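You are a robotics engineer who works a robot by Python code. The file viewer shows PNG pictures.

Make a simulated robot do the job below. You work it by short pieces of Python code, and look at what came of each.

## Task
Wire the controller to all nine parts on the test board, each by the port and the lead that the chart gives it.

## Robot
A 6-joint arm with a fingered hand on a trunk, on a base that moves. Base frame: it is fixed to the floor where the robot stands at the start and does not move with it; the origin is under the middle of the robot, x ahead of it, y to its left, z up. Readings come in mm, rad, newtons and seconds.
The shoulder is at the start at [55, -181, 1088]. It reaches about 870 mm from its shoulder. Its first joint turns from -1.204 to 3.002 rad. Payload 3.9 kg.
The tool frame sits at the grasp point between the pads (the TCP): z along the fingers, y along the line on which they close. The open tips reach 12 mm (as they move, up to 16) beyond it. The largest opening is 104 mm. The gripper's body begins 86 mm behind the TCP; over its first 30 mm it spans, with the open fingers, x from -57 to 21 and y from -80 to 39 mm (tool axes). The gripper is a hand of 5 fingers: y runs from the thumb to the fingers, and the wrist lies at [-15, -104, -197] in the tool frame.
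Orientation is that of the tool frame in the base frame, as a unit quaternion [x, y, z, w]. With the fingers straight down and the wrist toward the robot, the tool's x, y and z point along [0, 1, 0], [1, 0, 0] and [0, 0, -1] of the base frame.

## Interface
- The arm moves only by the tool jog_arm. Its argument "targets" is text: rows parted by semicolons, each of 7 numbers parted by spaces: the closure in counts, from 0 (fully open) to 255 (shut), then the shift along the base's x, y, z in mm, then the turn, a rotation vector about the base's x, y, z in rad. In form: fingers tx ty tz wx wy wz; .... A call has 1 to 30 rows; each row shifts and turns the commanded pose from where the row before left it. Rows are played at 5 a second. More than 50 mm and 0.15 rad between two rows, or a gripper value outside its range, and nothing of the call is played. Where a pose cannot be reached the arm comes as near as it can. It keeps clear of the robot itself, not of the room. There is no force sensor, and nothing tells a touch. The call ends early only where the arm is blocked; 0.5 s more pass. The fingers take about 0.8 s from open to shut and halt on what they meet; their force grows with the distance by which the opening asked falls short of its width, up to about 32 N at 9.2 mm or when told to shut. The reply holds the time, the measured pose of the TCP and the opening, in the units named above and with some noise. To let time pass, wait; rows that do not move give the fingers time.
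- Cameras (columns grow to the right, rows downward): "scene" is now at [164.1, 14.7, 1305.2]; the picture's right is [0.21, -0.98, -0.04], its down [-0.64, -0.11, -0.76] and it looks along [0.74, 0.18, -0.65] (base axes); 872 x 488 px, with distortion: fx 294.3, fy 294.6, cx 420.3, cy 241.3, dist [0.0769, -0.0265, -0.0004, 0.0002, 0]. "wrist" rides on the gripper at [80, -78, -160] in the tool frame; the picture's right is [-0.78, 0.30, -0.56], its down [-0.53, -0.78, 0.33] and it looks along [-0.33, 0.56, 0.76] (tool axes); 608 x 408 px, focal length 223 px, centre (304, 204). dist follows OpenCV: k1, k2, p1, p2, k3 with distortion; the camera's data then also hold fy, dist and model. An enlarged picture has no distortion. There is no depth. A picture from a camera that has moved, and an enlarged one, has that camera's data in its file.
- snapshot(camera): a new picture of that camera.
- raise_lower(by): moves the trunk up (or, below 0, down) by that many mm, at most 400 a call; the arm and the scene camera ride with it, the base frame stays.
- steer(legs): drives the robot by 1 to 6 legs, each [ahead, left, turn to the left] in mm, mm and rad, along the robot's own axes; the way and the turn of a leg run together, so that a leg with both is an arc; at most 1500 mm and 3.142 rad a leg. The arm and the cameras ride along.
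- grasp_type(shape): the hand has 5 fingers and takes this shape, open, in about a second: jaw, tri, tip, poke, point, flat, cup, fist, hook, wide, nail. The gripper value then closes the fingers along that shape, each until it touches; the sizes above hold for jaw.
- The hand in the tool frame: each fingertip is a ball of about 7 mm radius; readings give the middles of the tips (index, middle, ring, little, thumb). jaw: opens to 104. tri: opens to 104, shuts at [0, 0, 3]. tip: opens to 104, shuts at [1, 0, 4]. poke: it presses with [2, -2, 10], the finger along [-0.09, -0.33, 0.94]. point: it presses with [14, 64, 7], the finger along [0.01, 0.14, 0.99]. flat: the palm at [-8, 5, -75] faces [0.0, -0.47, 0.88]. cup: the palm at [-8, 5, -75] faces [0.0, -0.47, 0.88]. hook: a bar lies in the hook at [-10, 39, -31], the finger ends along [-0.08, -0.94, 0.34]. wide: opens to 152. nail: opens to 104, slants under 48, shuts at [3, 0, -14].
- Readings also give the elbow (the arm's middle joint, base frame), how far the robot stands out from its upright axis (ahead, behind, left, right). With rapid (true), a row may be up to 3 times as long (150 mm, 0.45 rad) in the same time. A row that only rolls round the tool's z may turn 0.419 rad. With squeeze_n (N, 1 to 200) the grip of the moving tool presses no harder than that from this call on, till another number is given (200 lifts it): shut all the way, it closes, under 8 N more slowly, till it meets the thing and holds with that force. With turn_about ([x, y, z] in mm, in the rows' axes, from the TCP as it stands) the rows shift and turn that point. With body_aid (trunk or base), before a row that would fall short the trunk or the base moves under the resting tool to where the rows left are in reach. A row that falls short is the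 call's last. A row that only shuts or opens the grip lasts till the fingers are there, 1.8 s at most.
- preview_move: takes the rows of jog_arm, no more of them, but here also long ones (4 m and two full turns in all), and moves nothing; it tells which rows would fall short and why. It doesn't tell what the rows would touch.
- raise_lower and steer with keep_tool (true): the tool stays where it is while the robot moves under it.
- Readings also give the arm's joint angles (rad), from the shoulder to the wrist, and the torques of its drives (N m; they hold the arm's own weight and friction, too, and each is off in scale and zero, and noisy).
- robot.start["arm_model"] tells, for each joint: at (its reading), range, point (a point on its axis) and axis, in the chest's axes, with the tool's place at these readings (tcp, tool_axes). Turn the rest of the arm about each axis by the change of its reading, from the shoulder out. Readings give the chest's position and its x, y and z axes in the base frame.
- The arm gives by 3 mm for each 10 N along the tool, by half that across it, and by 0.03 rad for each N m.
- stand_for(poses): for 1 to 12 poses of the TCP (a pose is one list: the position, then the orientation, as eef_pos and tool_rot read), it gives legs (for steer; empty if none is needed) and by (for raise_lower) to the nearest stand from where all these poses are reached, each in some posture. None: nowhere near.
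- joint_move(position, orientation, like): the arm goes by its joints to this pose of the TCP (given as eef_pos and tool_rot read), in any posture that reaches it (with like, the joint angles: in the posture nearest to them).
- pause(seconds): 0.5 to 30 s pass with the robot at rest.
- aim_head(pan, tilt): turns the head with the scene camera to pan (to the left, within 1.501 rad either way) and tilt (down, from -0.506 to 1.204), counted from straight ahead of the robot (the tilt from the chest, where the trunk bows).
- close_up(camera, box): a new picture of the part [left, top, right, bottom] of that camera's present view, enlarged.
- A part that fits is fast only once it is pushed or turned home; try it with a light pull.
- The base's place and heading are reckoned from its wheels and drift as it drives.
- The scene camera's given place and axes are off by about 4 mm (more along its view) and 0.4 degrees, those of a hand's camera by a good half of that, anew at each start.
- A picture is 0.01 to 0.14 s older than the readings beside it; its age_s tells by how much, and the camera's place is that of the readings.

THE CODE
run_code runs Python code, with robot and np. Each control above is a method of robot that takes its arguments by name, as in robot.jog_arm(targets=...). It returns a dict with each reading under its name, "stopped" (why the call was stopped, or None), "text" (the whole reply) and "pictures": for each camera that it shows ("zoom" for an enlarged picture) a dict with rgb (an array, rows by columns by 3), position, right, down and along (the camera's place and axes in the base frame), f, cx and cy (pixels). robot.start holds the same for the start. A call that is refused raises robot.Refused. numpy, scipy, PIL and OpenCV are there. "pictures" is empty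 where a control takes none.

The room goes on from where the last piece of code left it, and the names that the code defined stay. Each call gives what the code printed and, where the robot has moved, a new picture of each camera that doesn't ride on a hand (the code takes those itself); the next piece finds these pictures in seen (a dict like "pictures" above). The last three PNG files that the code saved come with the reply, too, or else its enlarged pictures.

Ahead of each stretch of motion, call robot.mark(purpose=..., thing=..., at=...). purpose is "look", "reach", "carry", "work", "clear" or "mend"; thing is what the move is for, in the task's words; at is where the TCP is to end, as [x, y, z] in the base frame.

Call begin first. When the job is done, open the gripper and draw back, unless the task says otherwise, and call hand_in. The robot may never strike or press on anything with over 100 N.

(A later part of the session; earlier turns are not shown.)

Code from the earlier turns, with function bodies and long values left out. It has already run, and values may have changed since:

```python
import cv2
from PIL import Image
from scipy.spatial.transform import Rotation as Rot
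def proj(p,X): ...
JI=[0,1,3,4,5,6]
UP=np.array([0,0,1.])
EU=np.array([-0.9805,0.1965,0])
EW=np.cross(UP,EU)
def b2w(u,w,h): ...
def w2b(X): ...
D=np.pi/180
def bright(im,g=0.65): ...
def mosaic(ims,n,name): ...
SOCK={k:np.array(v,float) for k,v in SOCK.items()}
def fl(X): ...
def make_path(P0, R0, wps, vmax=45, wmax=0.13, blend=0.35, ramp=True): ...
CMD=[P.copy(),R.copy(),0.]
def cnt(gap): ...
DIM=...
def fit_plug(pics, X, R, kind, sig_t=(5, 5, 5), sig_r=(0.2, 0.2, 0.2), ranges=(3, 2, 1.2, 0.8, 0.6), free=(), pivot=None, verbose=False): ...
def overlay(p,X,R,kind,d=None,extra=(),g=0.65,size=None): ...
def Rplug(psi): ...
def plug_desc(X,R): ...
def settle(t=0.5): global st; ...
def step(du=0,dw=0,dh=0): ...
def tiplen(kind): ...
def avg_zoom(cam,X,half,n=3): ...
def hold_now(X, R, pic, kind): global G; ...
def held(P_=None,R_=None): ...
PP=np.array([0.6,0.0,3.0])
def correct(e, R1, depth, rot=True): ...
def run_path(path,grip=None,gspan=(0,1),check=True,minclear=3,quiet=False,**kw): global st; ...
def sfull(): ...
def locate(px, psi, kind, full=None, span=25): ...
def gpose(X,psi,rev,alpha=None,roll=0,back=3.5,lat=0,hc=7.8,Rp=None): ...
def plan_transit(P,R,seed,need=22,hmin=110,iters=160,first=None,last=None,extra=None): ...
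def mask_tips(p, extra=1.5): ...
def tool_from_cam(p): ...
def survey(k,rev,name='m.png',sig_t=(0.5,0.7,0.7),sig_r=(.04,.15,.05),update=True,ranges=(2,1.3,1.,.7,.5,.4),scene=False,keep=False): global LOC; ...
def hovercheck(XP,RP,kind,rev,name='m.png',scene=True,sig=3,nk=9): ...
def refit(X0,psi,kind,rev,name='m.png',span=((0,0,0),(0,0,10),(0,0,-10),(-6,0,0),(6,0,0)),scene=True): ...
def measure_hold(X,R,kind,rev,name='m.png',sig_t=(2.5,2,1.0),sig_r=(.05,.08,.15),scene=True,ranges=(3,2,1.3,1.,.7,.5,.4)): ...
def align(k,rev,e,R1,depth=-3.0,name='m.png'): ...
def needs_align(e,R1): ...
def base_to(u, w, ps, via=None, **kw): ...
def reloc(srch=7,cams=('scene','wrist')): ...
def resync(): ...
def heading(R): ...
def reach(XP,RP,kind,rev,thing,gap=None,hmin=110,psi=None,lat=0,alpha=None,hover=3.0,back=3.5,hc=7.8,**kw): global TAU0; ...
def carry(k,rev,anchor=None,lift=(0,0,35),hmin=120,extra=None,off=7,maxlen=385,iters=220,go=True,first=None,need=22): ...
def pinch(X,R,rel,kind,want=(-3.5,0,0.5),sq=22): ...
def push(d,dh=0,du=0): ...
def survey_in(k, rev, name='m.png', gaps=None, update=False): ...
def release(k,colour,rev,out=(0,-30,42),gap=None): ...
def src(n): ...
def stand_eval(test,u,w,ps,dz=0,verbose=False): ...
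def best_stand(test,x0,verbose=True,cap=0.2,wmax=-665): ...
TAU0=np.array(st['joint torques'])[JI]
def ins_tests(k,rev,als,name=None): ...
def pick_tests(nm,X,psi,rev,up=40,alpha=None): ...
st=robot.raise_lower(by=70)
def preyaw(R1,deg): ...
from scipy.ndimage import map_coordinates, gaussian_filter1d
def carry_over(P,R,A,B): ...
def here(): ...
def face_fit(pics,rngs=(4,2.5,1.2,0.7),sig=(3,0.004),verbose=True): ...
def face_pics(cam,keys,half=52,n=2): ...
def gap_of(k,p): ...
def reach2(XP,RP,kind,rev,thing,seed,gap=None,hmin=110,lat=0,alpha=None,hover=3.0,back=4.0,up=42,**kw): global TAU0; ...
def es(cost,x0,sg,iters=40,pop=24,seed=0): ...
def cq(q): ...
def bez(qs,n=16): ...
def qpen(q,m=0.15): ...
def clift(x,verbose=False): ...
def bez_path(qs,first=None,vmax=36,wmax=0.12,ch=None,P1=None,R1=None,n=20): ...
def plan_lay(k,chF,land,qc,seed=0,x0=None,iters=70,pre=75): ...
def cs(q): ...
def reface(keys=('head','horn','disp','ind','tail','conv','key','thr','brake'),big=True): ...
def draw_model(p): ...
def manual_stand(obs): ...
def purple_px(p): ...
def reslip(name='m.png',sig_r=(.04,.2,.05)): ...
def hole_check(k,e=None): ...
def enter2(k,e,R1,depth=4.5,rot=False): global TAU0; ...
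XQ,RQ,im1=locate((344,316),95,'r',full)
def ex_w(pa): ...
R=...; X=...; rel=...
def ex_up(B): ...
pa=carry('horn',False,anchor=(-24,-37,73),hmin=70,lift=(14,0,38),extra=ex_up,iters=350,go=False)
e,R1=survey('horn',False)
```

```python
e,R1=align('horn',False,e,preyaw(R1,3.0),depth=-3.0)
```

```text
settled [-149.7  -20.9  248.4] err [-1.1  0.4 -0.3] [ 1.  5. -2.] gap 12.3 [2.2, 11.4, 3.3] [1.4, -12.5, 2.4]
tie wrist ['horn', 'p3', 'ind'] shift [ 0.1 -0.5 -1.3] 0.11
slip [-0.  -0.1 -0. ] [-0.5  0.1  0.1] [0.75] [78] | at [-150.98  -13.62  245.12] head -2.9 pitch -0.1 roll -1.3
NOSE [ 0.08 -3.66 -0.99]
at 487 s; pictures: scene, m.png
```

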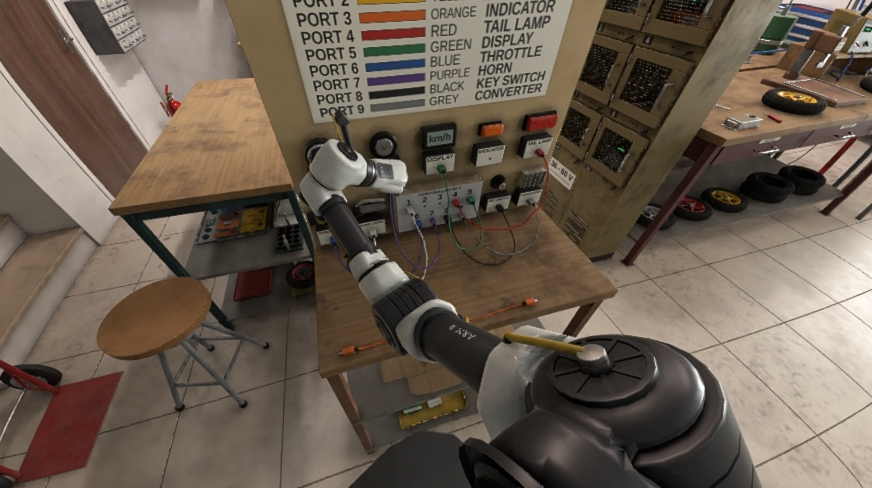

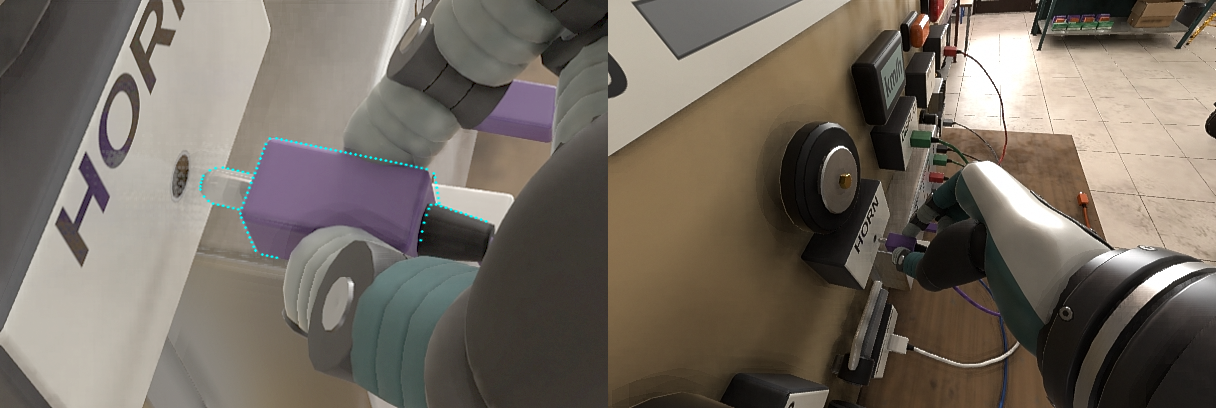

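```python
robot.mark(purpose='work',thing='purple plug into the horn',at=fl(step(0,13,1)))
e[2]*=0.7
enter2('horn',e,R1)
e,R1=survey_in('horn',False)
```

```text
settled [-149.3  -15.4  251.4] err [-0.5 -2.3  2. ] [ 1.  5. -2.] gap 11.5 [0.9, 12.8, 2.6] [-0.2, -11.1, 2.4]
force [ 0.7  8.3 -1.3]
tie wrist [] shift [0. 0. 0.] None
tried [(7.1, 0.58), (9.0, 0.68), (9.1, 0.7), (13.0, 0.33)] slip [-2.5 -0.7  0.1] at [-150.34  -10.05  248.07] head -2.1 pitch -5.6 roll -1.3 NOSE [ 0.42 -0.18 -0.13] of 9.0
at 489 s; pictures: scene, m.png
```

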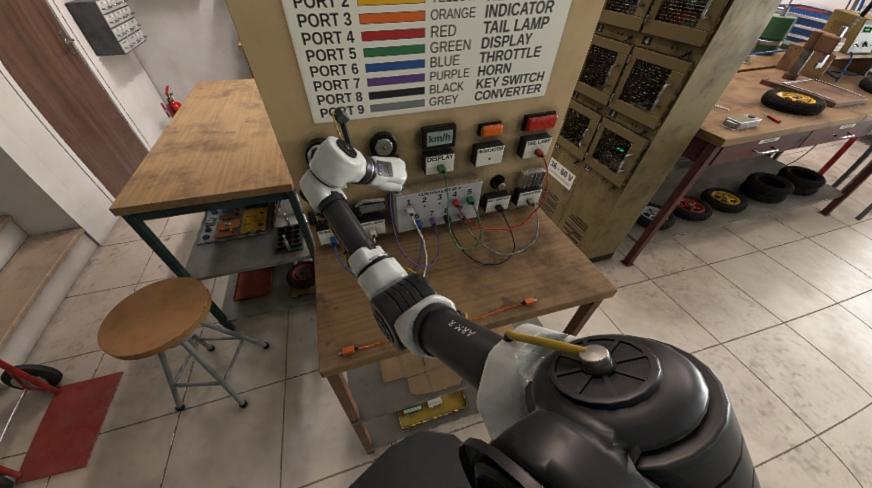

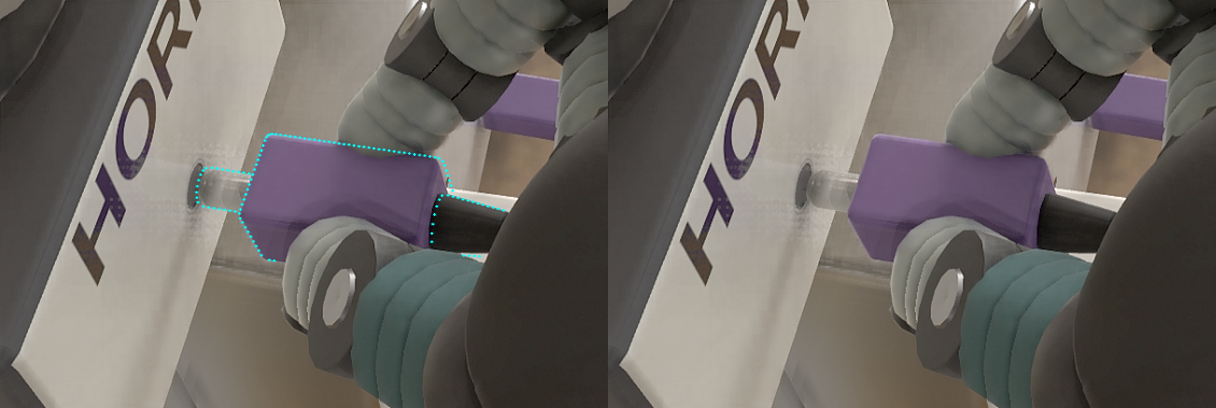

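```python
c=b2w(*SOCK['horn']); FPw=face_pics('wrist',['horn','disp'],half=55,n=2); fx,m,n_=face_fit(FPw,rngs=(2,1.2,0.7),sig=(1.5,0.003))
Fz=fx(avg_zoom('wrist',c-EW*4,12,4)); Fw=fx(mask_tips(avg_zoom('wrist',c-EW*16,26,3)))
X,R=held(*tool_from_cam(Fw)); X1,R1,inf=fit_plug([Fw],X-EW*2.5,Rot.from_rotvec(EU*-5.6*D).as_matrix()@R,'r',sig_t=(1,1,1),sig_r=(.04,.1,.06),ranges=(2,1.3,1,.7,.5,.4))
tip=X1+R1[:,0]*tiplen('r'); print(plug_desc(X1,R1),inf['inl'],(w2b(tip)-SOCK['horn']).round(2))
d=tip-Fw['position']; d/=np.linalg.norm(d); print('view',np.round([d@EU,d@EW,d[2]],2),'tip on face along the view',(w2b(tip+d*((c-tip)@EW)/(d@EW))-SOCK['horn']).round(2))
im=overlay(Fz,X1,R1,'r',g=0.6); t=np.linspace(0,2*np.pi,24)
for p in proj(Fz,c+3.2*(np.cos(t)[:,None]*EU+np.sin(t)[:,None]*UP)): cv2.circle(im,(int(p[0]*16),int(p[1]*16)),14,(255,0,255),-1,cv2.LINE_AA,4)
print(proj(Fz,c),proj(Fz,c+UP*-1)-proj(Fz,c),proj(Fz,c+EU)-proj(Fz,c),proj(Fz,c-EW)-proj(Fz,c))
mosaic([im,bright(Fz['rgb'],0.6)],2,'m.png')
```

```text
faces {'horn': 67, 'disp': 55} inliers 121 / 122 m [ 0.2 -1.3 -0.5] [ 0.6 -0.5 -2.2]
at [-150.15  -11.69  247.6 ] head -1.8 pitch -5.1 roll -1.6 [0.66] [ 0.51 -1.8  -0.42]
view [ 0.42  0.3  -0.86] tip on face along the view [ 2.98 -0.   -5.51]
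[212.327 187.811] [3.265 8.04 ] [  5.094 -14.645] [15.801  2.659]
at 489 s; pictures: m.png
```

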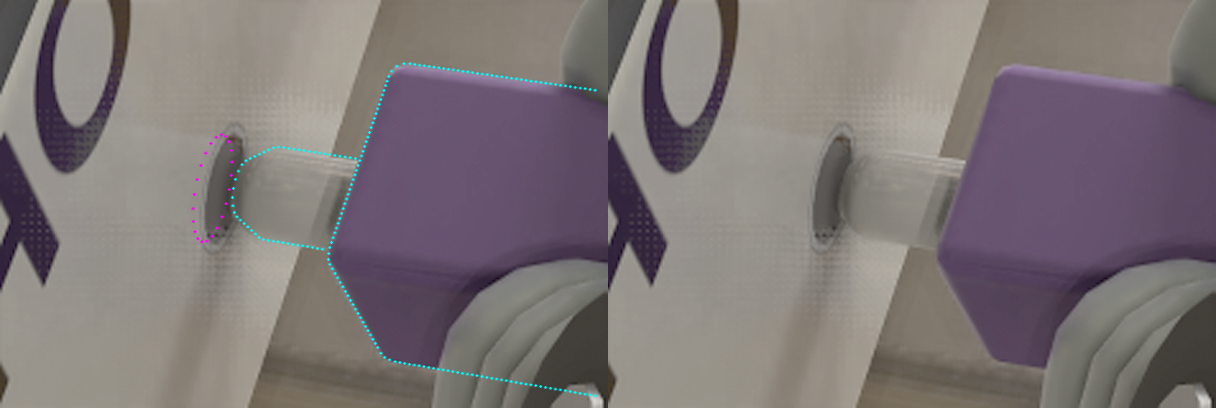

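```python
Fw2=dict(Fw); Fw2['position']=Fw['position']+EW*0.75
X2=X1+EW*0.75+d*3.1; X3,R3,inf=fit_plug([Fw2],X2,R1,'r',sig_t=(0.3,0.3,0.3),sig_r=(.05,.05,.05),ranges=(1.3,1,.7,.5,.4))
e=w2b(X3+R3[:,0]*tiplen('r'))-SOCK['horn']; print(plug_desc(X3,R3),inf['inl'],e.round(2))
P_,R_=tool_from_cam(Fw2); print('tips',np.round([R3.T@(P_+R_@np.array(t)-X3) for t in (st['fingertips'][0],st['fingertips'][4])],1).tolist())
hold_now(X3,R3,Fw2,'r')
robot.mark(purpose='mend',thing='purple plug missed the horn socket',at=fl(step(0,-7,0)))
push(-7.0,0.5,-0.5)
e,R1=survey('horn',False,sig_t=(0.8,0.4,0.4))
```

```text
at [-148.78  -10.03  244.94] head -1.6 pitch -4.9 roll -0.8 [0.74] [ 1.77 -0.13 -3.01]
tips [[-4.0, -11.8, 3.0], [-3.5, 12.1, 2.6]]
settled [-151.3  -20.1  250.3] err [-2.   0.   0.4] [ 1.  7. -1.] gap 12.8 [0.3, 11.1, 3.1] [2.7, -12.1, 3.1]
force [-0.4 -0.4  0.2]
tie wrist ['horn', 'ind'] shift [-0.5 -0.7 -0.5] 0.07
slip [2.4 0.3 0.1] [ 1.9 -4.3 -5.7] [0.79] [74] | at [-150.94  -11.68  244.75] head -7.2 pitch -0.6 roll 0.8
NOSE [ 1.77 -1.86 -1.55]
at 491 s; pictures: scene, m.png
```

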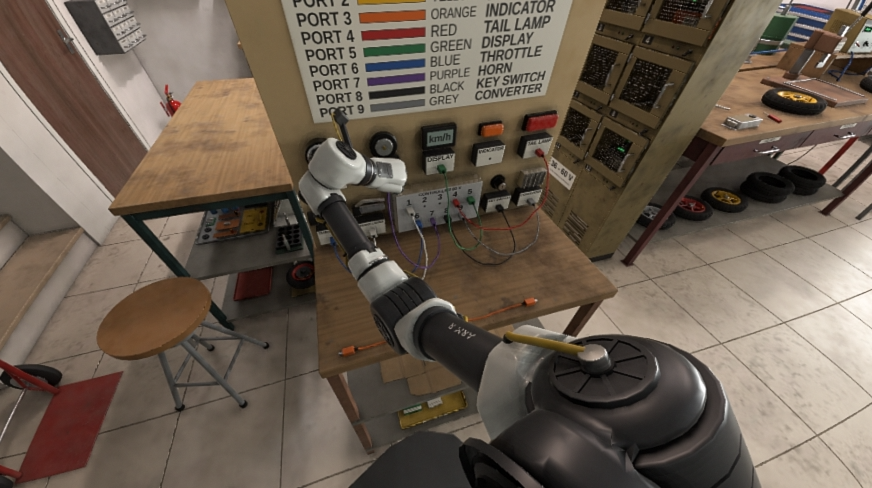

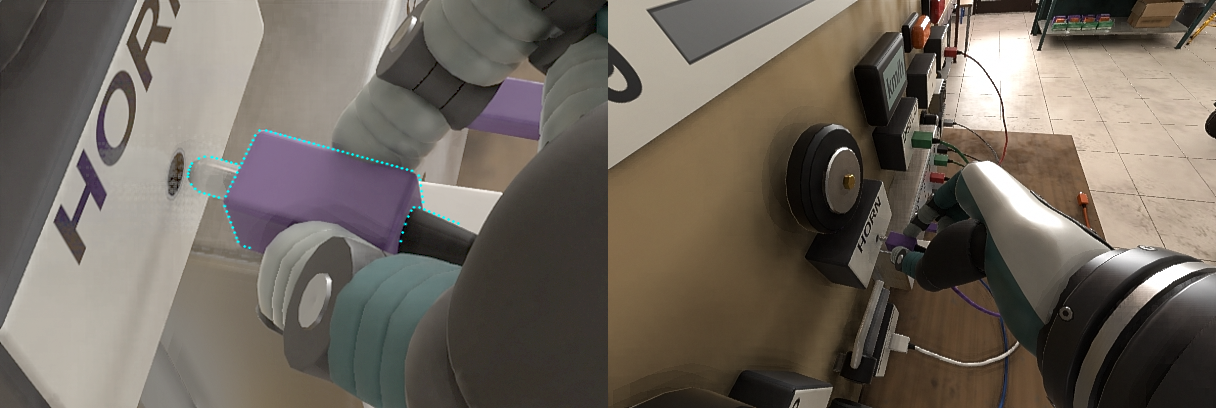

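```python
Pa,Ra=correct(e,preyaw(R1,3.5),-2.2); run_path(make_path(CMD[0],CMD[1],[(Pa,Ra)],vmax=5,wmax=0.06),check=False,quiet=True); settle()
e,R1=survey('horn',False,sig_t=(0.5,0.4,0.4))
```

```text
settled [-150.3  -21.   251.7] err [-1.2 -0.3  0.6] [ 0.  2. -6.] gap 12.9 [0.3, 11.1, 3.1] [2.7, -12.1, 2.1]
tie wrist [] shift [0. 0. 0.] None
slip [-0.2 -0.1 -0.1] [1.  0.9 0. ] [0.8] [72] | at [-150.65   -9.76  246.56] head -3.8 pitch -0.9 roll 2.3
NOSE [0.75 0.18 0.17]
at 493 s; pictures: scene, m.png
```

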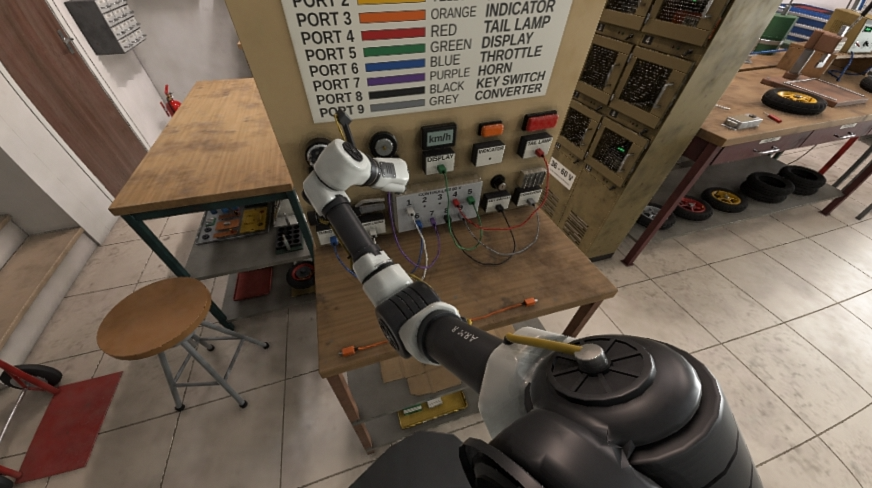

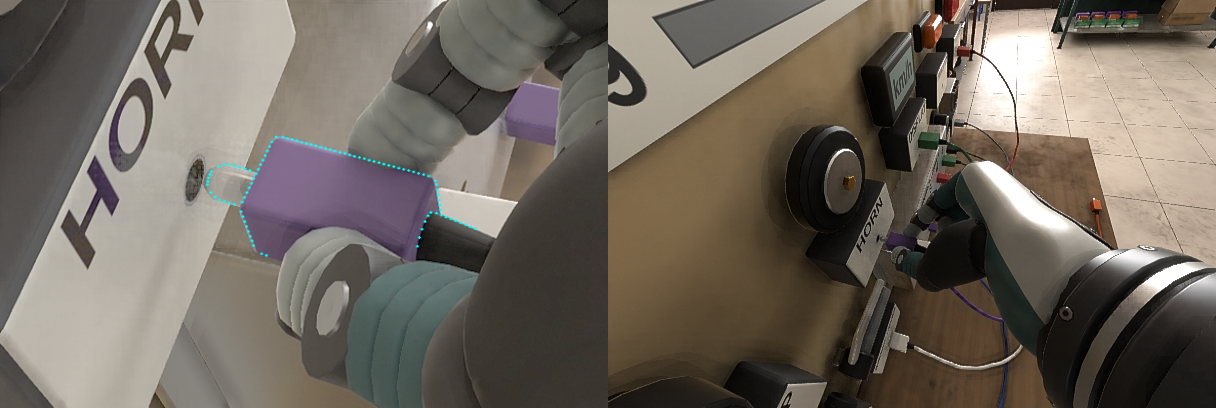

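```python
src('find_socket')
def hole_px(F,k,rad=3.2):
    # ellipse fit of the dark hole by correlation with its known outline, searched in the image
    c=b2w(*SOCK[k]); t=np.linspace(0,2*np.pi,48,endpoint=False); ring=lambda r:proj(F,c+r*(np.cos(t)[:,None]*EU+np.sin(t)[:,None]*UP))
    a,b=ring(rad-0.7),ring(rad+1.0); g=np.log(cv2.GaussianBlur(F['rgb'].astype(np.float32).mean(2),(0,0),0.8)+8); sc=F['f']/((c-F['position'])@F['along']); best=None
    for dx in np.arange(-3.5*sc,3.5*sc,0.75):
        for dy in np.arange(-3.5*sc,3.5*sc,0.75):
            d=map_coordinates(g,[b[:,1]+dy,b[:,0]+dx],order=1)-map_coordinates(g,[a[:,1]+dy,a[:,0]+dx],order=1); s=np.clip(d,-0.1,0.3).mean()
            if best is None or s>best[0]: best=(s,dx,dy)
    return best[0],np.array(best[1:])/sc
def survey_h(k,rev=False,sig_t=(0.5,0.4,0.4),sig_r=(.04,.15,.05),name='m.png'):
    c=b2w(*SOCK[k]); X,R=held(); F=mask_tips(avg_zoom('wrist',X+6*R[:,0],28,3)); s,dv=hole_px(F,k)
    F=dict(F); F['position']=F['position']-F['right']*dv[0]-F['down']*dv[1]; X,R=held(*tool_from_cam(F))
    X1,R1,inf=fit_plug([F],X,R,G['kind'],sig_t=sig_t,sig_r=sig_r,ranges=(2,1.3,1.,.7,.5,.4)); e=w2b(X1+R1[:,0]*tiplen(G['kind']))-SOCK[k]
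    print('hole',round(s,2),dv.round(2),'slip',inf['x'][:3].round(1),inf['inl'],plug_desc(X1,R1),'NOSE',e.round(2)); hold_now(X1,R1,F,G['kind'])
    im=overlay(F,X1,R1,G['kind'],g=0.6); t=np.linspace(0,2*np.pi,24)
    for p in proj(F,c+3.2*(np.cos(t)[:,None]*EU+np.sin(t)[:,None]*UP)): cv2.circle(im,(int(p[0]*16),int(p[1]*16)),10,(255,0,255),-1,cv2.LINE_AA,4)
    Image.fromarray(im).resize((1216,816),Image.LANCZOS).save(name); return e,R1
e,R1=survey_h('horn')
```

```text
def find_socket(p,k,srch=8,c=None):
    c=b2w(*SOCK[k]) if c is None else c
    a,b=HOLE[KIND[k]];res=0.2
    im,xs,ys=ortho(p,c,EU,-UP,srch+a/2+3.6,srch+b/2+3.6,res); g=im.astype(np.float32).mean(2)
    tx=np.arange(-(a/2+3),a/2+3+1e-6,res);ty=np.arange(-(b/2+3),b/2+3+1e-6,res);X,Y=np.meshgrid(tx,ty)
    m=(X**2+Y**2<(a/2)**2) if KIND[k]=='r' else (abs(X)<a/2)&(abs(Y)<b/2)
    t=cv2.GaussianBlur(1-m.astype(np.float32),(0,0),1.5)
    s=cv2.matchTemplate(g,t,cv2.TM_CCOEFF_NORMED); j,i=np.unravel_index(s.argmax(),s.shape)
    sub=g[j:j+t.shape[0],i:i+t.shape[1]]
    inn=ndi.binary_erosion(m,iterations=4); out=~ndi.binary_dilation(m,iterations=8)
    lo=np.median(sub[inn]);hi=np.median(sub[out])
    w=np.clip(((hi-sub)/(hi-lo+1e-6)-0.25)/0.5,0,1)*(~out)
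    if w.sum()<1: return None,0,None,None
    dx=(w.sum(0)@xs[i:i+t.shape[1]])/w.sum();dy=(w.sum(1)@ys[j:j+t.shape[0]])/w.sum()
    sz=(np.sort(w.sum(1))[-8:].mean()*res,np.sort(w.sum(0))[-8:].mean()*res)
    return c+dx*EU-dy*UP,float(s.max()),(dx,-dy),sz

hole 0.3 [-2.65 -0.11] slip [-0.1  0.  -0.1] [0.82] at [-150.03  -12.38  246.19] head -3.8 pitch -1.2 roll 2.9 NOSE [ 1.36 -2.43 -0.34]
at 493 s; pictures: m.png
```

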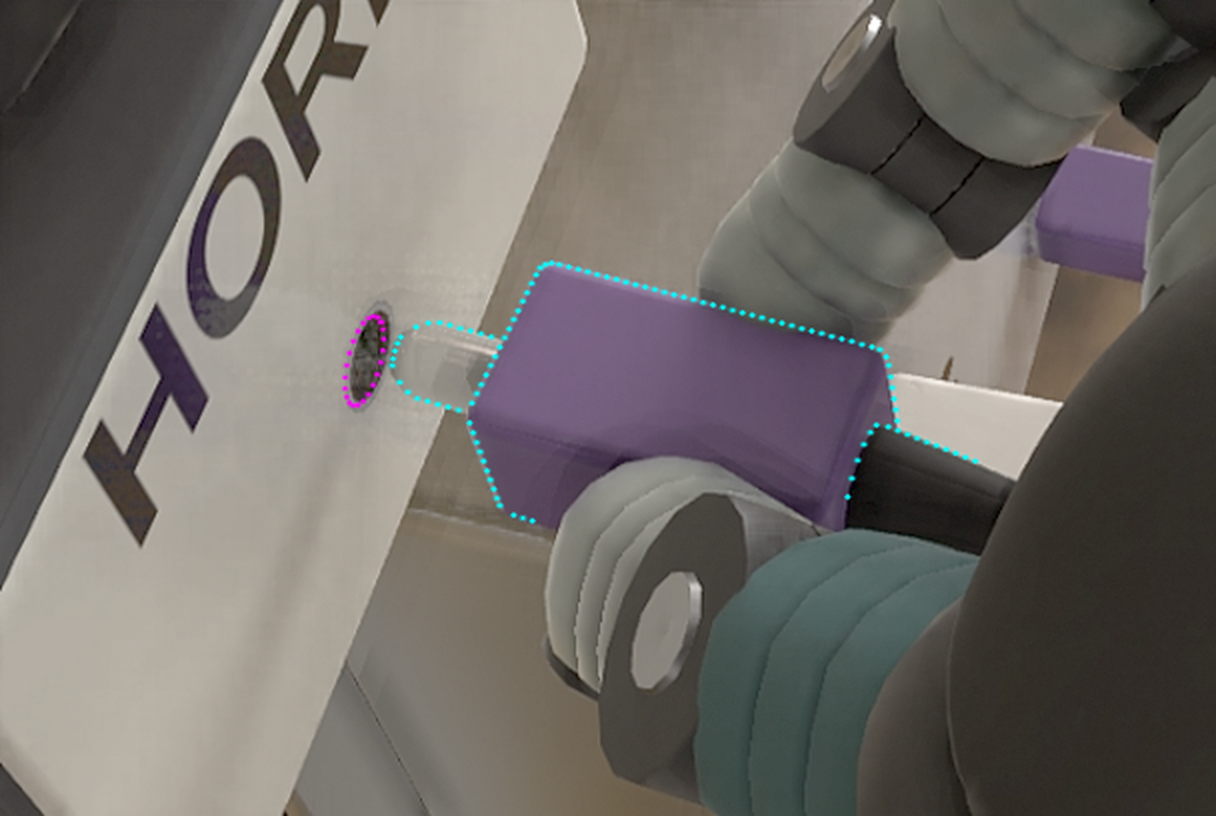

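```python
robot.mark(purpose='work',thing='purple plug into the horn',at=fl(step(0,12,0)))
e=np.array([1.15,-2.4,-0.4]); enter2('horn',e,R1)
e,R1=survey_in('horn',False)
```

```text
settled [-152.1  -14.7  252. ] err [-1.8 -1.   0.5] [-0. -2. -8.] gap 11.0 [1.3, 11.6, 2.7] [1.4, -11.2, 2.2]
force [-0.8  3.4 -0.6]
tie wrist [] shift [0. 0. 0.] None
tried [(6.1, 0.88), (6.0, 0.88), (7.6, 0.47), (13.3, 0.32)] slip [-0.8 -0.4 -0.2] at [-151.83   -7.05  246.57] head -3.0 pitch -1.8 roll 2.2 NOSE [-0.72  2.91 -0.17] of 9.0
at 495 s; pictures: scene, m.png
```

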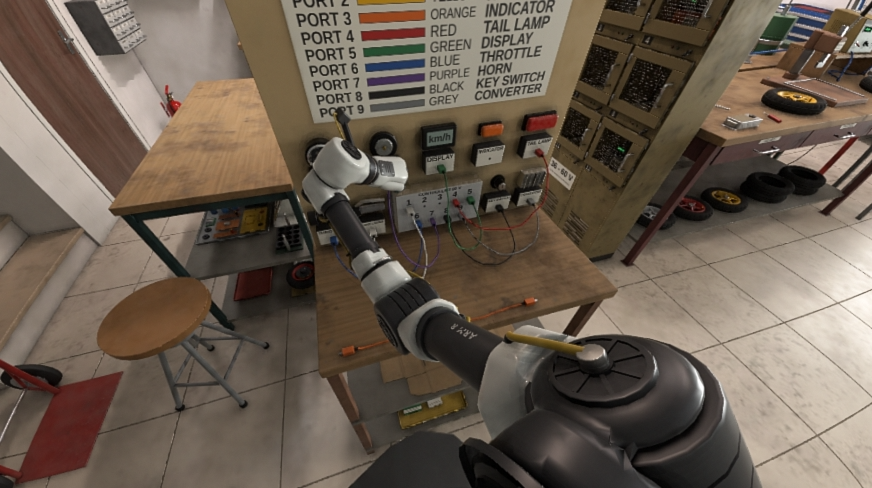

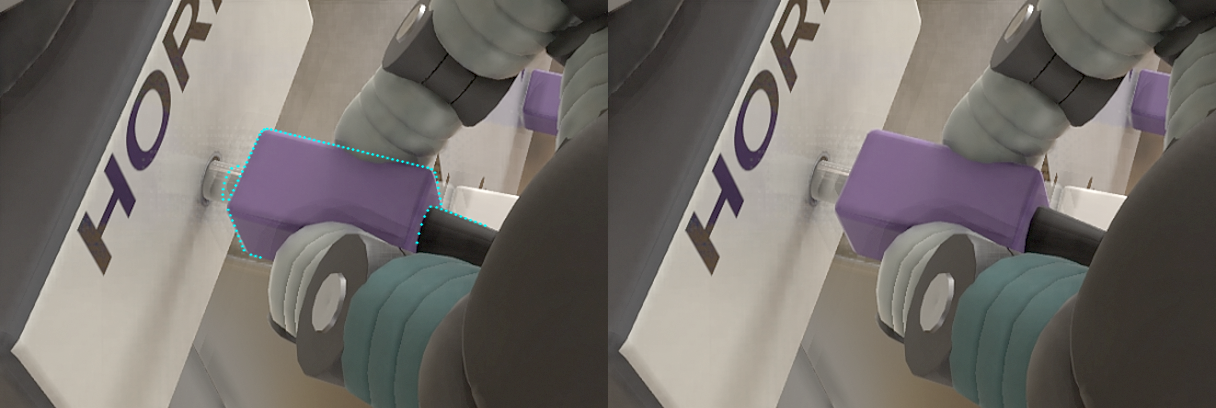

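```python
F=push(12.5,-2.6,-0.3)
e1,R1=survey_in('horn',False,gaps=[0,2,4.5])
```

```text
settled [-149.6   -6.6  251. ] err [ 1.  -5.4  2.1] [ -2.  -1. -10.] gap 11.0 [1.3, 11.6, 2.7] [0.8, -10.1, 1.9]
force [-1.2 12.1 -1.1]
tie wrist [] shift [0. 0. 0.] None
tried [(-0.8, 0.84), (1.8, 0.41), (3.5, 0.41)] slip [-2.4 -0.4 -0.2] at [-149.37   -0.16  244.7 ] head -0.5 pitch -1.1 roll 0.9 NOSE [ 0.78  9.83 -1.78] of 9.0
at 497 s; pictures: scene, m.png
```

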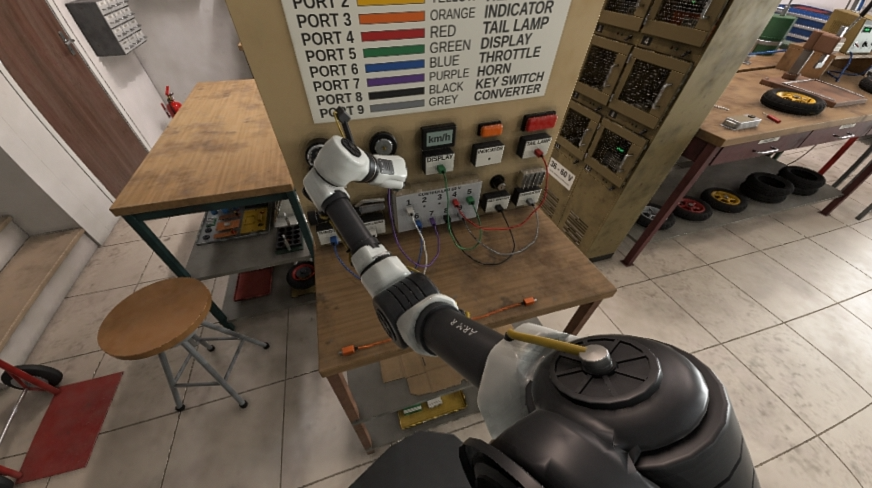

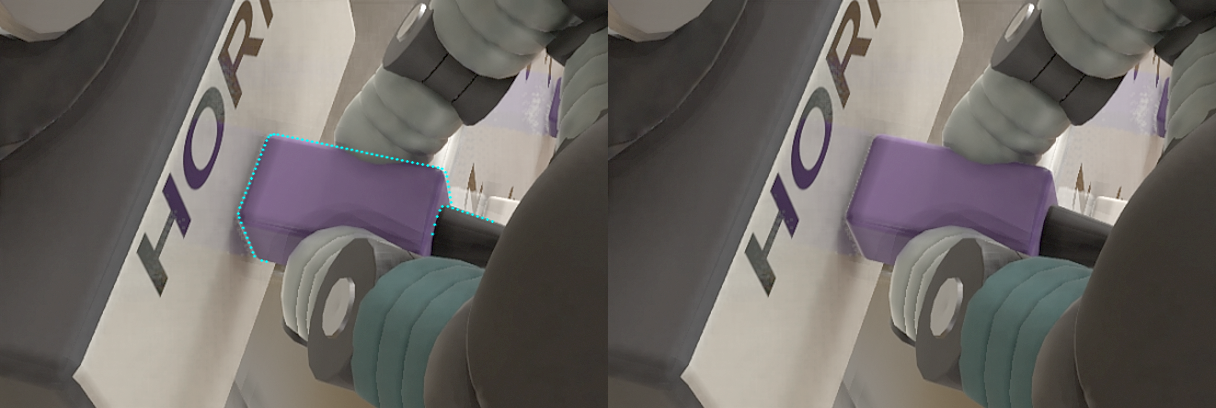

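```python
run_path([(step(0,2,0),CMD[1])]*2,check=False,quiet=True)
F=push(-10.8,1.6,0.5)
e2,R2=survey_in('horn',False,gaps=[0,1],name=None)
if F[1]<0.5 and e2[1]>7.5:
    release('horn','purple',False,out=(0,-55,35))
    FPw=face_pics('wrist',['horn','disp','ind'],half=55,n=2); fx,m,n_=face_fit(FPw,rngs=(2.5,1.2,0.7),sig=(1.5,0.003))
    ims=[gap_of(k,fx(mask_tips(avg_zoom('wrist',b2w(*SOCK[k])-EW*12,26,3)))) for k in('horn','disp')]; mosaic(ims,2,'m.png')
```

```text
settled [-151.4   -9.1  250.4] err [-1.3  1.  -0.1] [-1.  0. -6.] gap 11.0 [1.3, 11.6, 2.7] [1.7, -10.6, 1.1]
force [-2.8 -0.4  0.1]
tie wrist [] shift [0. 0. 0.] None
tried [(0.8, 0.89), (0.8, 0.89)] slip [-0.3 -0.5 -0. ] at [-150.42   -1.77  245.55] head -2.0 pitch -0.2 roll 2.1 NOSE [ 0.32  8.21 -0.61] of 9.0
settled [-151.6  -64.8  285.5] err [-1.5  0.2  0. ] [-1.  0. -6.] gap 22.2 [-0.4, 20.6, 4.7] [-0.6, -21.1, 3.3]
faces {'horn': 63, 'disp': 59, 'ind': 68} inliers 190 / 190 m [ 0.2  0.2 -1.4] [-2.6  1.3  0.1]
SEAT horn  gap 0.58 at [-150.48   -1.58  245.85] head -2.3 pitch -0.3 roll 1.9 [0.82]
SEAT disp  gap 0.77 at [  0.06  -1.81 246.07] head 0.0 pitch 0.0 roll 0.7 [0.67]
at 502 s; pictures: scene, m.png
```

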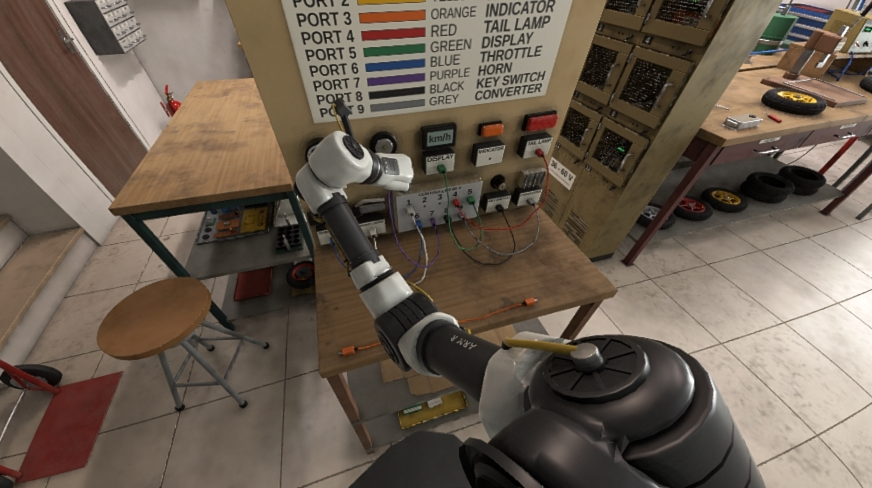

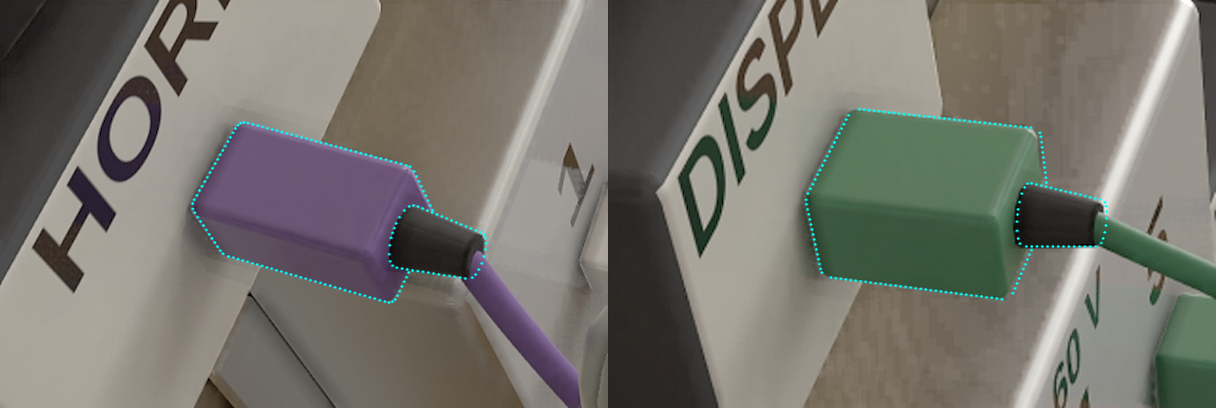

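```python
full=sfull(); XOR,ROR,im1=locate((529,301),-85,'r',full); XOL,ROL,im2=locate((348,351),95,'r',full); mosaic([im1,im2],2,'m.png')
to={**pick_tests('orR',XOR,heading(ROR),True),**ins_tests('ind',True,(47,36,57)),**pick_tests('orL',b2w(-175,-280,8),105*D,False),**ins_tests('p3',False,(40,30))}
stand_eval(to,*here(),0,True)
x=best_stand(to,[-200,-750,24,0],cap=0.25)
to2={**to,**ins_tests('tail',True,(55,))}
x=best_stand(to2,[-50,-750,30,0],cap=0.25); x=best_stand(to2,[0,-780,35,0],cap=0.25)
```

```text
located at [ 143.08 -324.57    8.1 ] head -90.0 pitch 0.0 roll -0.0 0.8
located at [-330.65 -324.84    8.1 ] head 89.9 pitch 0.0 roll 0.0 0.85
{'orR': 0.28, 'orRup': -0.09, 'ind/47': -1.0, 'ind-45': -0.11, 'ind/36': -1.0, 'ind/57': -0.09, 'orL': 0.2, 'orLup': 0.17, 'p3/40': 0.59, 'p3-45': 0.52, 'p3/30': 0.52}
[-193. -706.   13.    0.]
{'orR': 0.19, 'orRup': 0.21, 'ind/47': 0.28, 'ind-45': 0.18, 'ind/36': 0.17, 'ind/57': 0.32, 'orL': 0.17, 'orLup': 0.19, 'p3/40': 0.3, 'p3-45': 0.17, 'p3/30': 0.37}
[-130. -732.   16.  -29.]
{'orR': 0.01, 'orRup': -0.01, 'ind/47': 0.36, 'ind-45': 0.28, 'ind/36': 0.23, 'ind/57': 0.4, 'orL': 0.0, 'orLup': -0.01, 'p3/40': 0.31, 'p3-45': 0.18, 'p3/30': 0.33, 'tail/55': -0.01, 'tail-45': 0.03}
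[ -84. -771.   21.    0.]
{'orR': 0.02, 'orRup': 0.0, 'ind/47': 0.33, 'ind-45': 0.29, 'ind/36': 0.18, 'ind/57': 0.37, 'orL': 0.03, 'orLup': 0.02, 'p3/40': 0.3, 'p3-45': 0.29, 'p3/30': 0.11, 'tail/55': -0.01, 'tail-45': -0.02}
at 502 s; pictures: m.png
```

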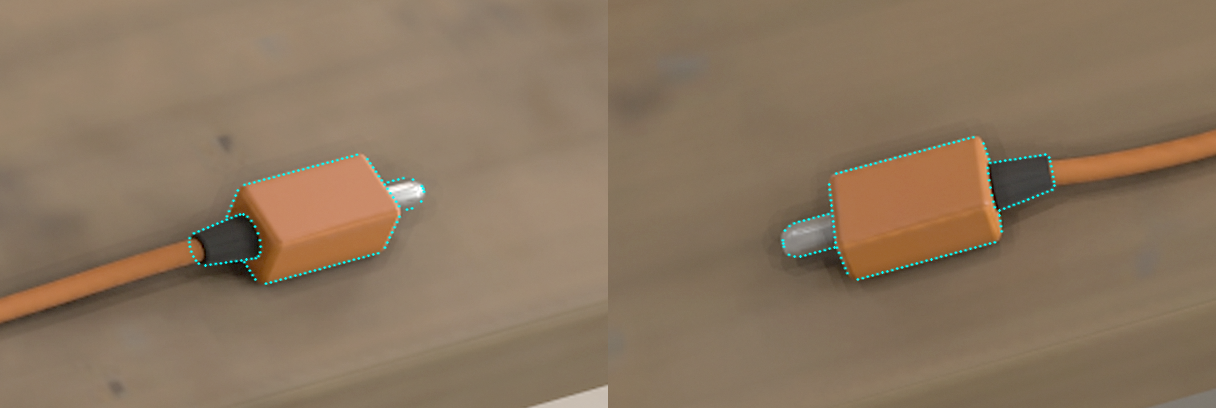

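```python
COL='orange'; SO=(-193,-706,13)
Pg,Rg=gpose(XOR,heading(ROR),True,Rp=ROR); Pn,Rn=carry_over(Pg+UP*95+EW*35-EU*15,Rg,SO,here()); print(w2b(Pn).round())
def ex_b(pa):
    B=np.array([w2b(p) for p,_ in pa]); m=(B[:,2]<270); return float(0.1*np.maximum(B[m,1]+170,0).sum())
pa=plan_transit(Pn,Rn,'Rp',hmin=100,first=[(step(0,-50,0),CMD[1])],extra=ex_b,iters=300); print(np.array([w2b(p) for p,_ in pa]).round().T)
robot.mark(purpose='reach',thing='orange lead, right plug',at=fl(Pg))
run_path(pa,grip=cnt(DIM['r']['W']+14))
base_to(SO[0],SO[1],SO[2]*D); resync(); reloc(7,cams=('scene',)); print(w2b(CMD[0]).round())
XOR=b2w(143.08,-324.57,8.1); ROR=Rplug(-90*D)
X,R,rel=refit(XOR,-90,'r',True,scene=False)
```

```text
[ -50. -285.  107.]
transit rows 19 penalty 0.0 [-188.8 -168.7  273.9    0.3  -62.2 -257.5  144.2    0.8]
[[-150. -152. -159. -167. -174. -176. -173. -166. -153. -138. -123. -108.  -93.  -78.  -67.  -59.  -54.  -52.  -50.]
 [ -83. -113. -128. -139. -150. -161. -172. -183. -194. -204. -215. -225. -236. -246. -257. -266. -276. -282. -285.]
 [ 285.  285.  283.  280.  277.  271.  263.  252.  238.  222.  207.  191.  176.  160.  146.  132.  119.  111.  107.]]
sim True 19 margin 0.15 dq 0.15 smin 84 clear 58 ('ttip', 'pl_horn') q [-0.18  0.1   2.13 -0.73 -1.38 -0.09]
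t 506.6 q [-0.18  0.1   2.13 -0.73 -1.37 -0.08]
steer [[  16.32 -100.22   -0.19]] None False [-192.836 -699.149    0.227]
settled [ 120.4 -289.8  107.1] err [-2.4 -7.2  0.4] [-4. -2.  7.] gap 22.9 [-0.4, 20.6, 4.7] [-0.2, -22.1, 3.1]
reloc [4] shift [-0.548  0.941  0.001] rms 0.04
reloc [4] shift [-0.012 -0.056  0.   ] rms 0.04
robot [-194.499 -698.114    0.226]
[ 119. -289.  107.]
tie wrist ['ind'] shift [ 0.3 -0.3 -0.6] 0.04
at [ 141.76 -324.82    8.3 ] head -90.4 pitch -0.0 roll -0.1 [0.8] tips [[-19.3, 56.3, 95.9], [-20.2, 13.6, 96.7]] pinch [-21.   35.7  96.2]
at 509 s; pictures: scene, m.png
```

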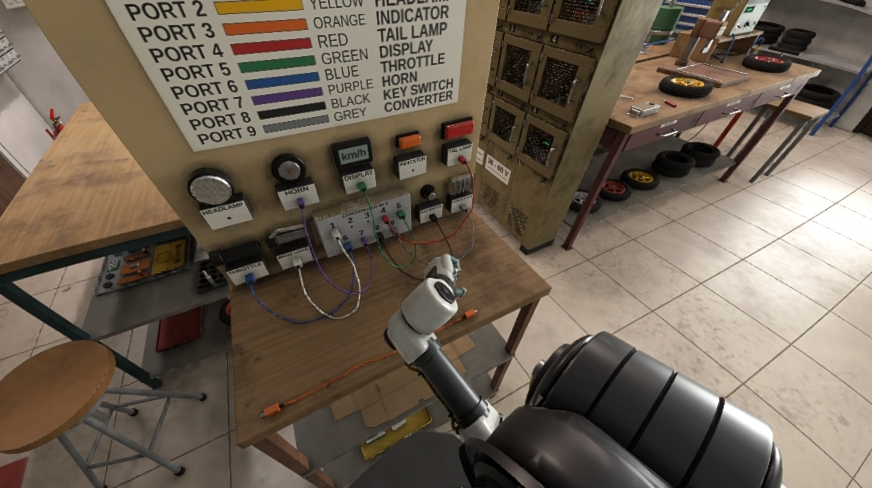

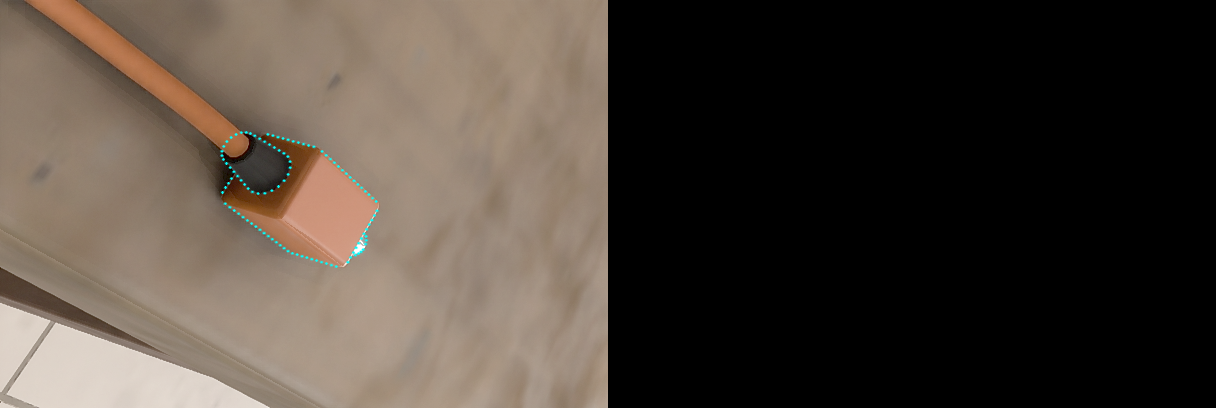

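```python
def descend(XP,RP,kind,rev,hover=2,alpha=None,back=3.5,scene=True):
    global TAU0
    Pg,Rg=gpose(XP,heading(RP),rev,alpha=alpha,back=back,Rp=RP)
    pa=make_path(CMD[0],CMD[1],[(Pg+UP*38,Rg),(Pg+UP*(hover+9),Rg)],vmax=36)+[(Pg+UP*(hover+3),Rg),(Pg+UP*hover,Rg)]
    run_path(pa); settle(); TAU0=np.array(st['joint torques'])[JI]; return hovercheck(XP,RP,kind,rev,scene=scene)
X,R,rel=descend((X+XOR)/2,ROR,'r',True)
```

```text
sim True 7 margin 0.17 dq 0.09 smin 83 clear 21 ('pip', 'table') q [-0.38  0.13  1.95 -0.8  -1.14  0.21]
t 511.5 q [-0.38  0.14  1.95 -0.8  -1.13  0.22]
settled [ 136.8 -324.6   13.7] err [-0.4  0.1  0. ] [-4. -2.  6.] gap 22.9 [-0.4, 20.6, 4.7] [-0.2, -22.1, 3.1]
tie wrist ['ind'] shift [ 0.1 -0.3  1. ] 0.07
tie scene ['head', 'p2', 'p3', 'ind'] shift [ 0.2 -0.   0.1] 0.17
at [ 143.37 -324.1     7.07] head -86.1 pitch -0.0 roll 0.0 [0.37, 0.66] tips [[-2.9, 20.3, 2.6], [-6.9, -22.2, 3.4]] pinch [-6.1 -0.1  3. ] true-cmd [-1.7  0.  -1.1]
at 512 s; pictures: scene, m.png
```

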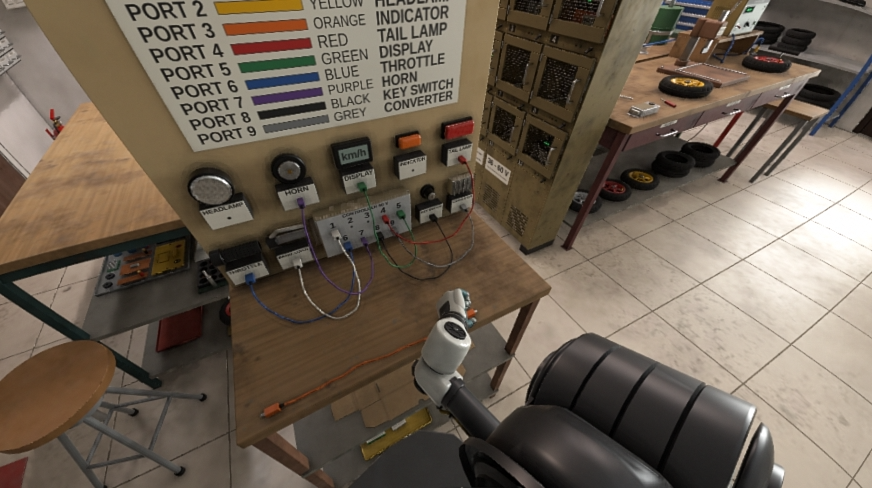

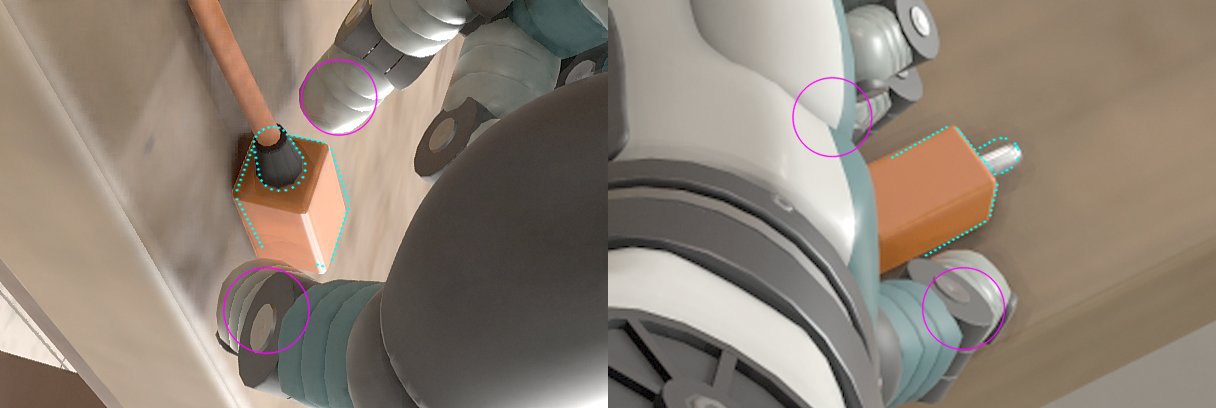

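```python
def wfit(X0,R0,kind,name='n.png',sig_t=(0.8,2,1.5),sig_r=(.005,.005,.012)):
    F=mask_tips(avg_zoom('wrist',X0,34,3)); X,R,inf=fit_plug([F],X0,R0,kind,sig_t=sig_t,sig_r=sig_r,ranges=(3,2,1.3,1,.6,.5))
    P_,R_=tool_from_cam(F); tips=[(P_+R_@np.array(t),7) for t in (st['fingertips'][0],st['fingertips'][4])]; rel=R.T@(P_+R_@PP-X)
    print(plug_desc(X,R),inf['inl'],'pinch',rel.round(1)); Image.fromarray(overlay(F,X,R,kind,None,tips,g=0.55)).save(name); return X,R,rel,inf['inl'][0]
X,R,rel,sc=wfit(b2w(142.8,-324.6,8.1),ROR,'r')
if sc>0.65:
    pinch(X,R,rel,'r',want=(-3.5,0,0.3),sq=24)
    X1,R1=measure_hold(X,R,'r',True,sig_t=(1.0,2,1.0),sig_r=(.03,.012,.15),scene=False)
```

```text
at [ 141.91 -325.26    6.16] head -90.1 pitch 0.2 roll 0.0 [0.78] pinch [-4.7  0.9  2.9]
settled [ 137.8 -323.5   11. ] err [-0.5  2.1 -0.1] [-3. -2.  8.] gap 15.4 [1.8, 10.8, 3.0] [0.1, -10.6, 1.1]
tie wrist ['ind'] shift [ 0.4 -0.2 -0.5] 0.03
hold at [ 142.24 -323.91    7.69] head -90.0 pitch 0.0 roll -0.2 [0.72] [67] pinch on plug [-2.  -0.3  0.7]
at 514 s; pictures: scene, n.png, m.png
```

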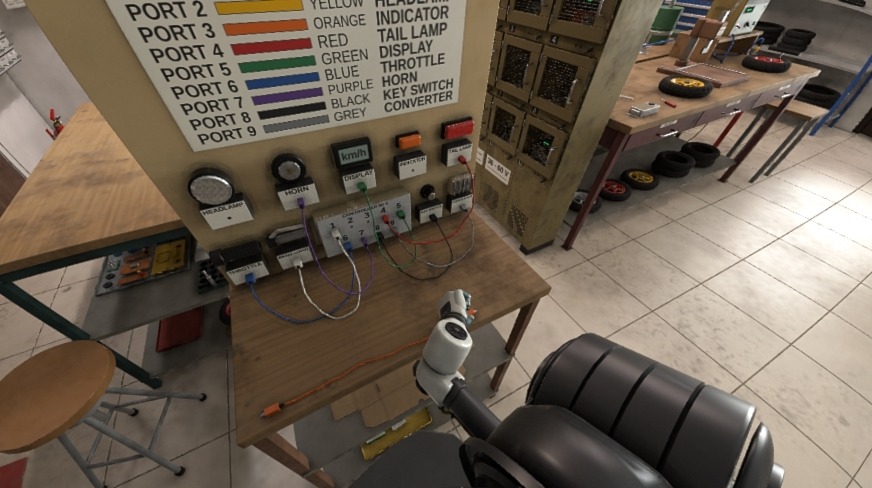

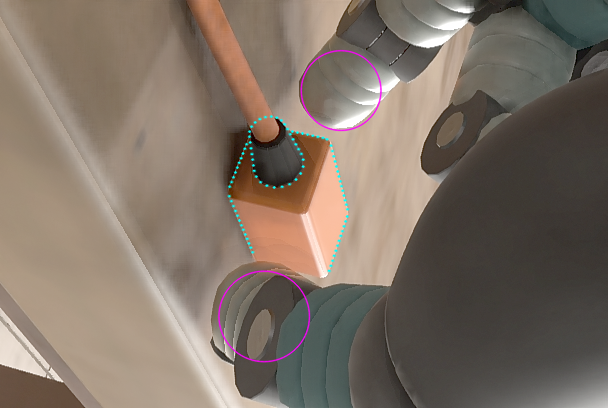

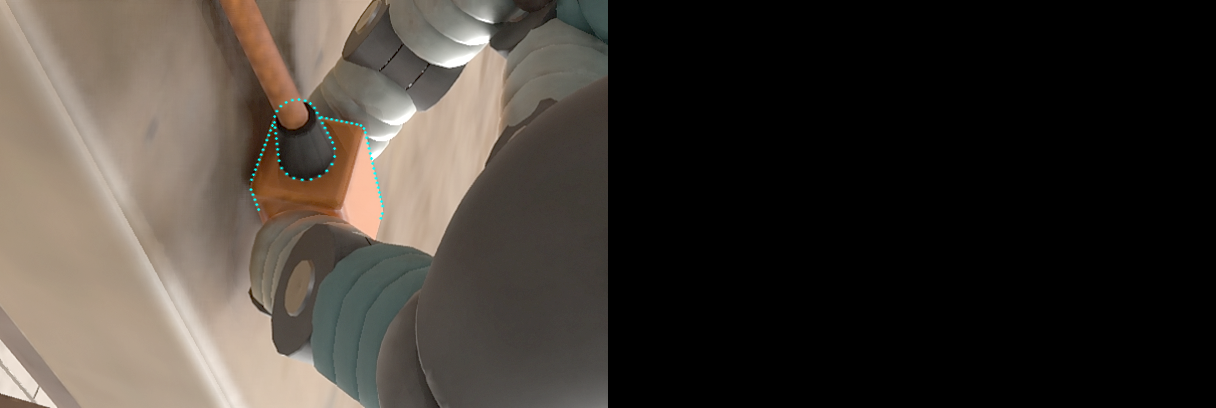

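```python
def ex_up2(B):
    m=(B[:,1]>-190); return float(0.1*np.maximum(200-B[m,2],0).sum()+0.2*np.maximum(B[:-3,1]+45,0).sum()+0.05*np.maximum(-np.diff(B[:,1]),0).sum())
pa=carry('ind',True,hmin=70,lift=(0,12,40),extra=ex_up2,iters=350)
e,R1=survey('ind',True,scene=False,sig_t=(0.5,0.6,0.9)); print(needs_align(e,R1))
```

```text
transit rows 16 penalty 0.0 [ 105.  -225.4  160.5    0.3  124.   -91.1  250.1    0.6]
[[ 138.  126.  112.  114.  123.  133.  143.  150.  150.]
 [-321. -281. -227. -165. -109.  -78.  -62.  -42.  -23.]
 [  28.   91.  152.  201.  236.  250.  249.  249.  249.]]
sim True 18 margin 0.21 dq 0.27 smin 46 clear 9 ('ring', 'up2') q [ 0.62  0.89  1.37  1.45 -1.28 -1.74]
t 518.9 q [ 0.61  0.9   1.38  1.46 -1.27 -1.73]
settled [151.4 -20.4 247.4] err [ 1.1  0.4 -1.8] [ 8. -3.  1.] gap 12.7 [1.5, 10.8, 4.3] [0.9, -13.4, 1.6]
tie wrist ['head', 'p2', 'p3'] shift [0.2 0.2 1.4] 0.22
slip [ 0.3 -1.1 -0.9] [-0.8 -2.7 -0.2] [0.74] [68] | at [150.46 -14.49 243.16] head -0.3 pitch 2.6 roll -0.7
NOSE [ 0.61 -4.52 -1.93]
False
at 519 s; pictures: scene, m.png
```

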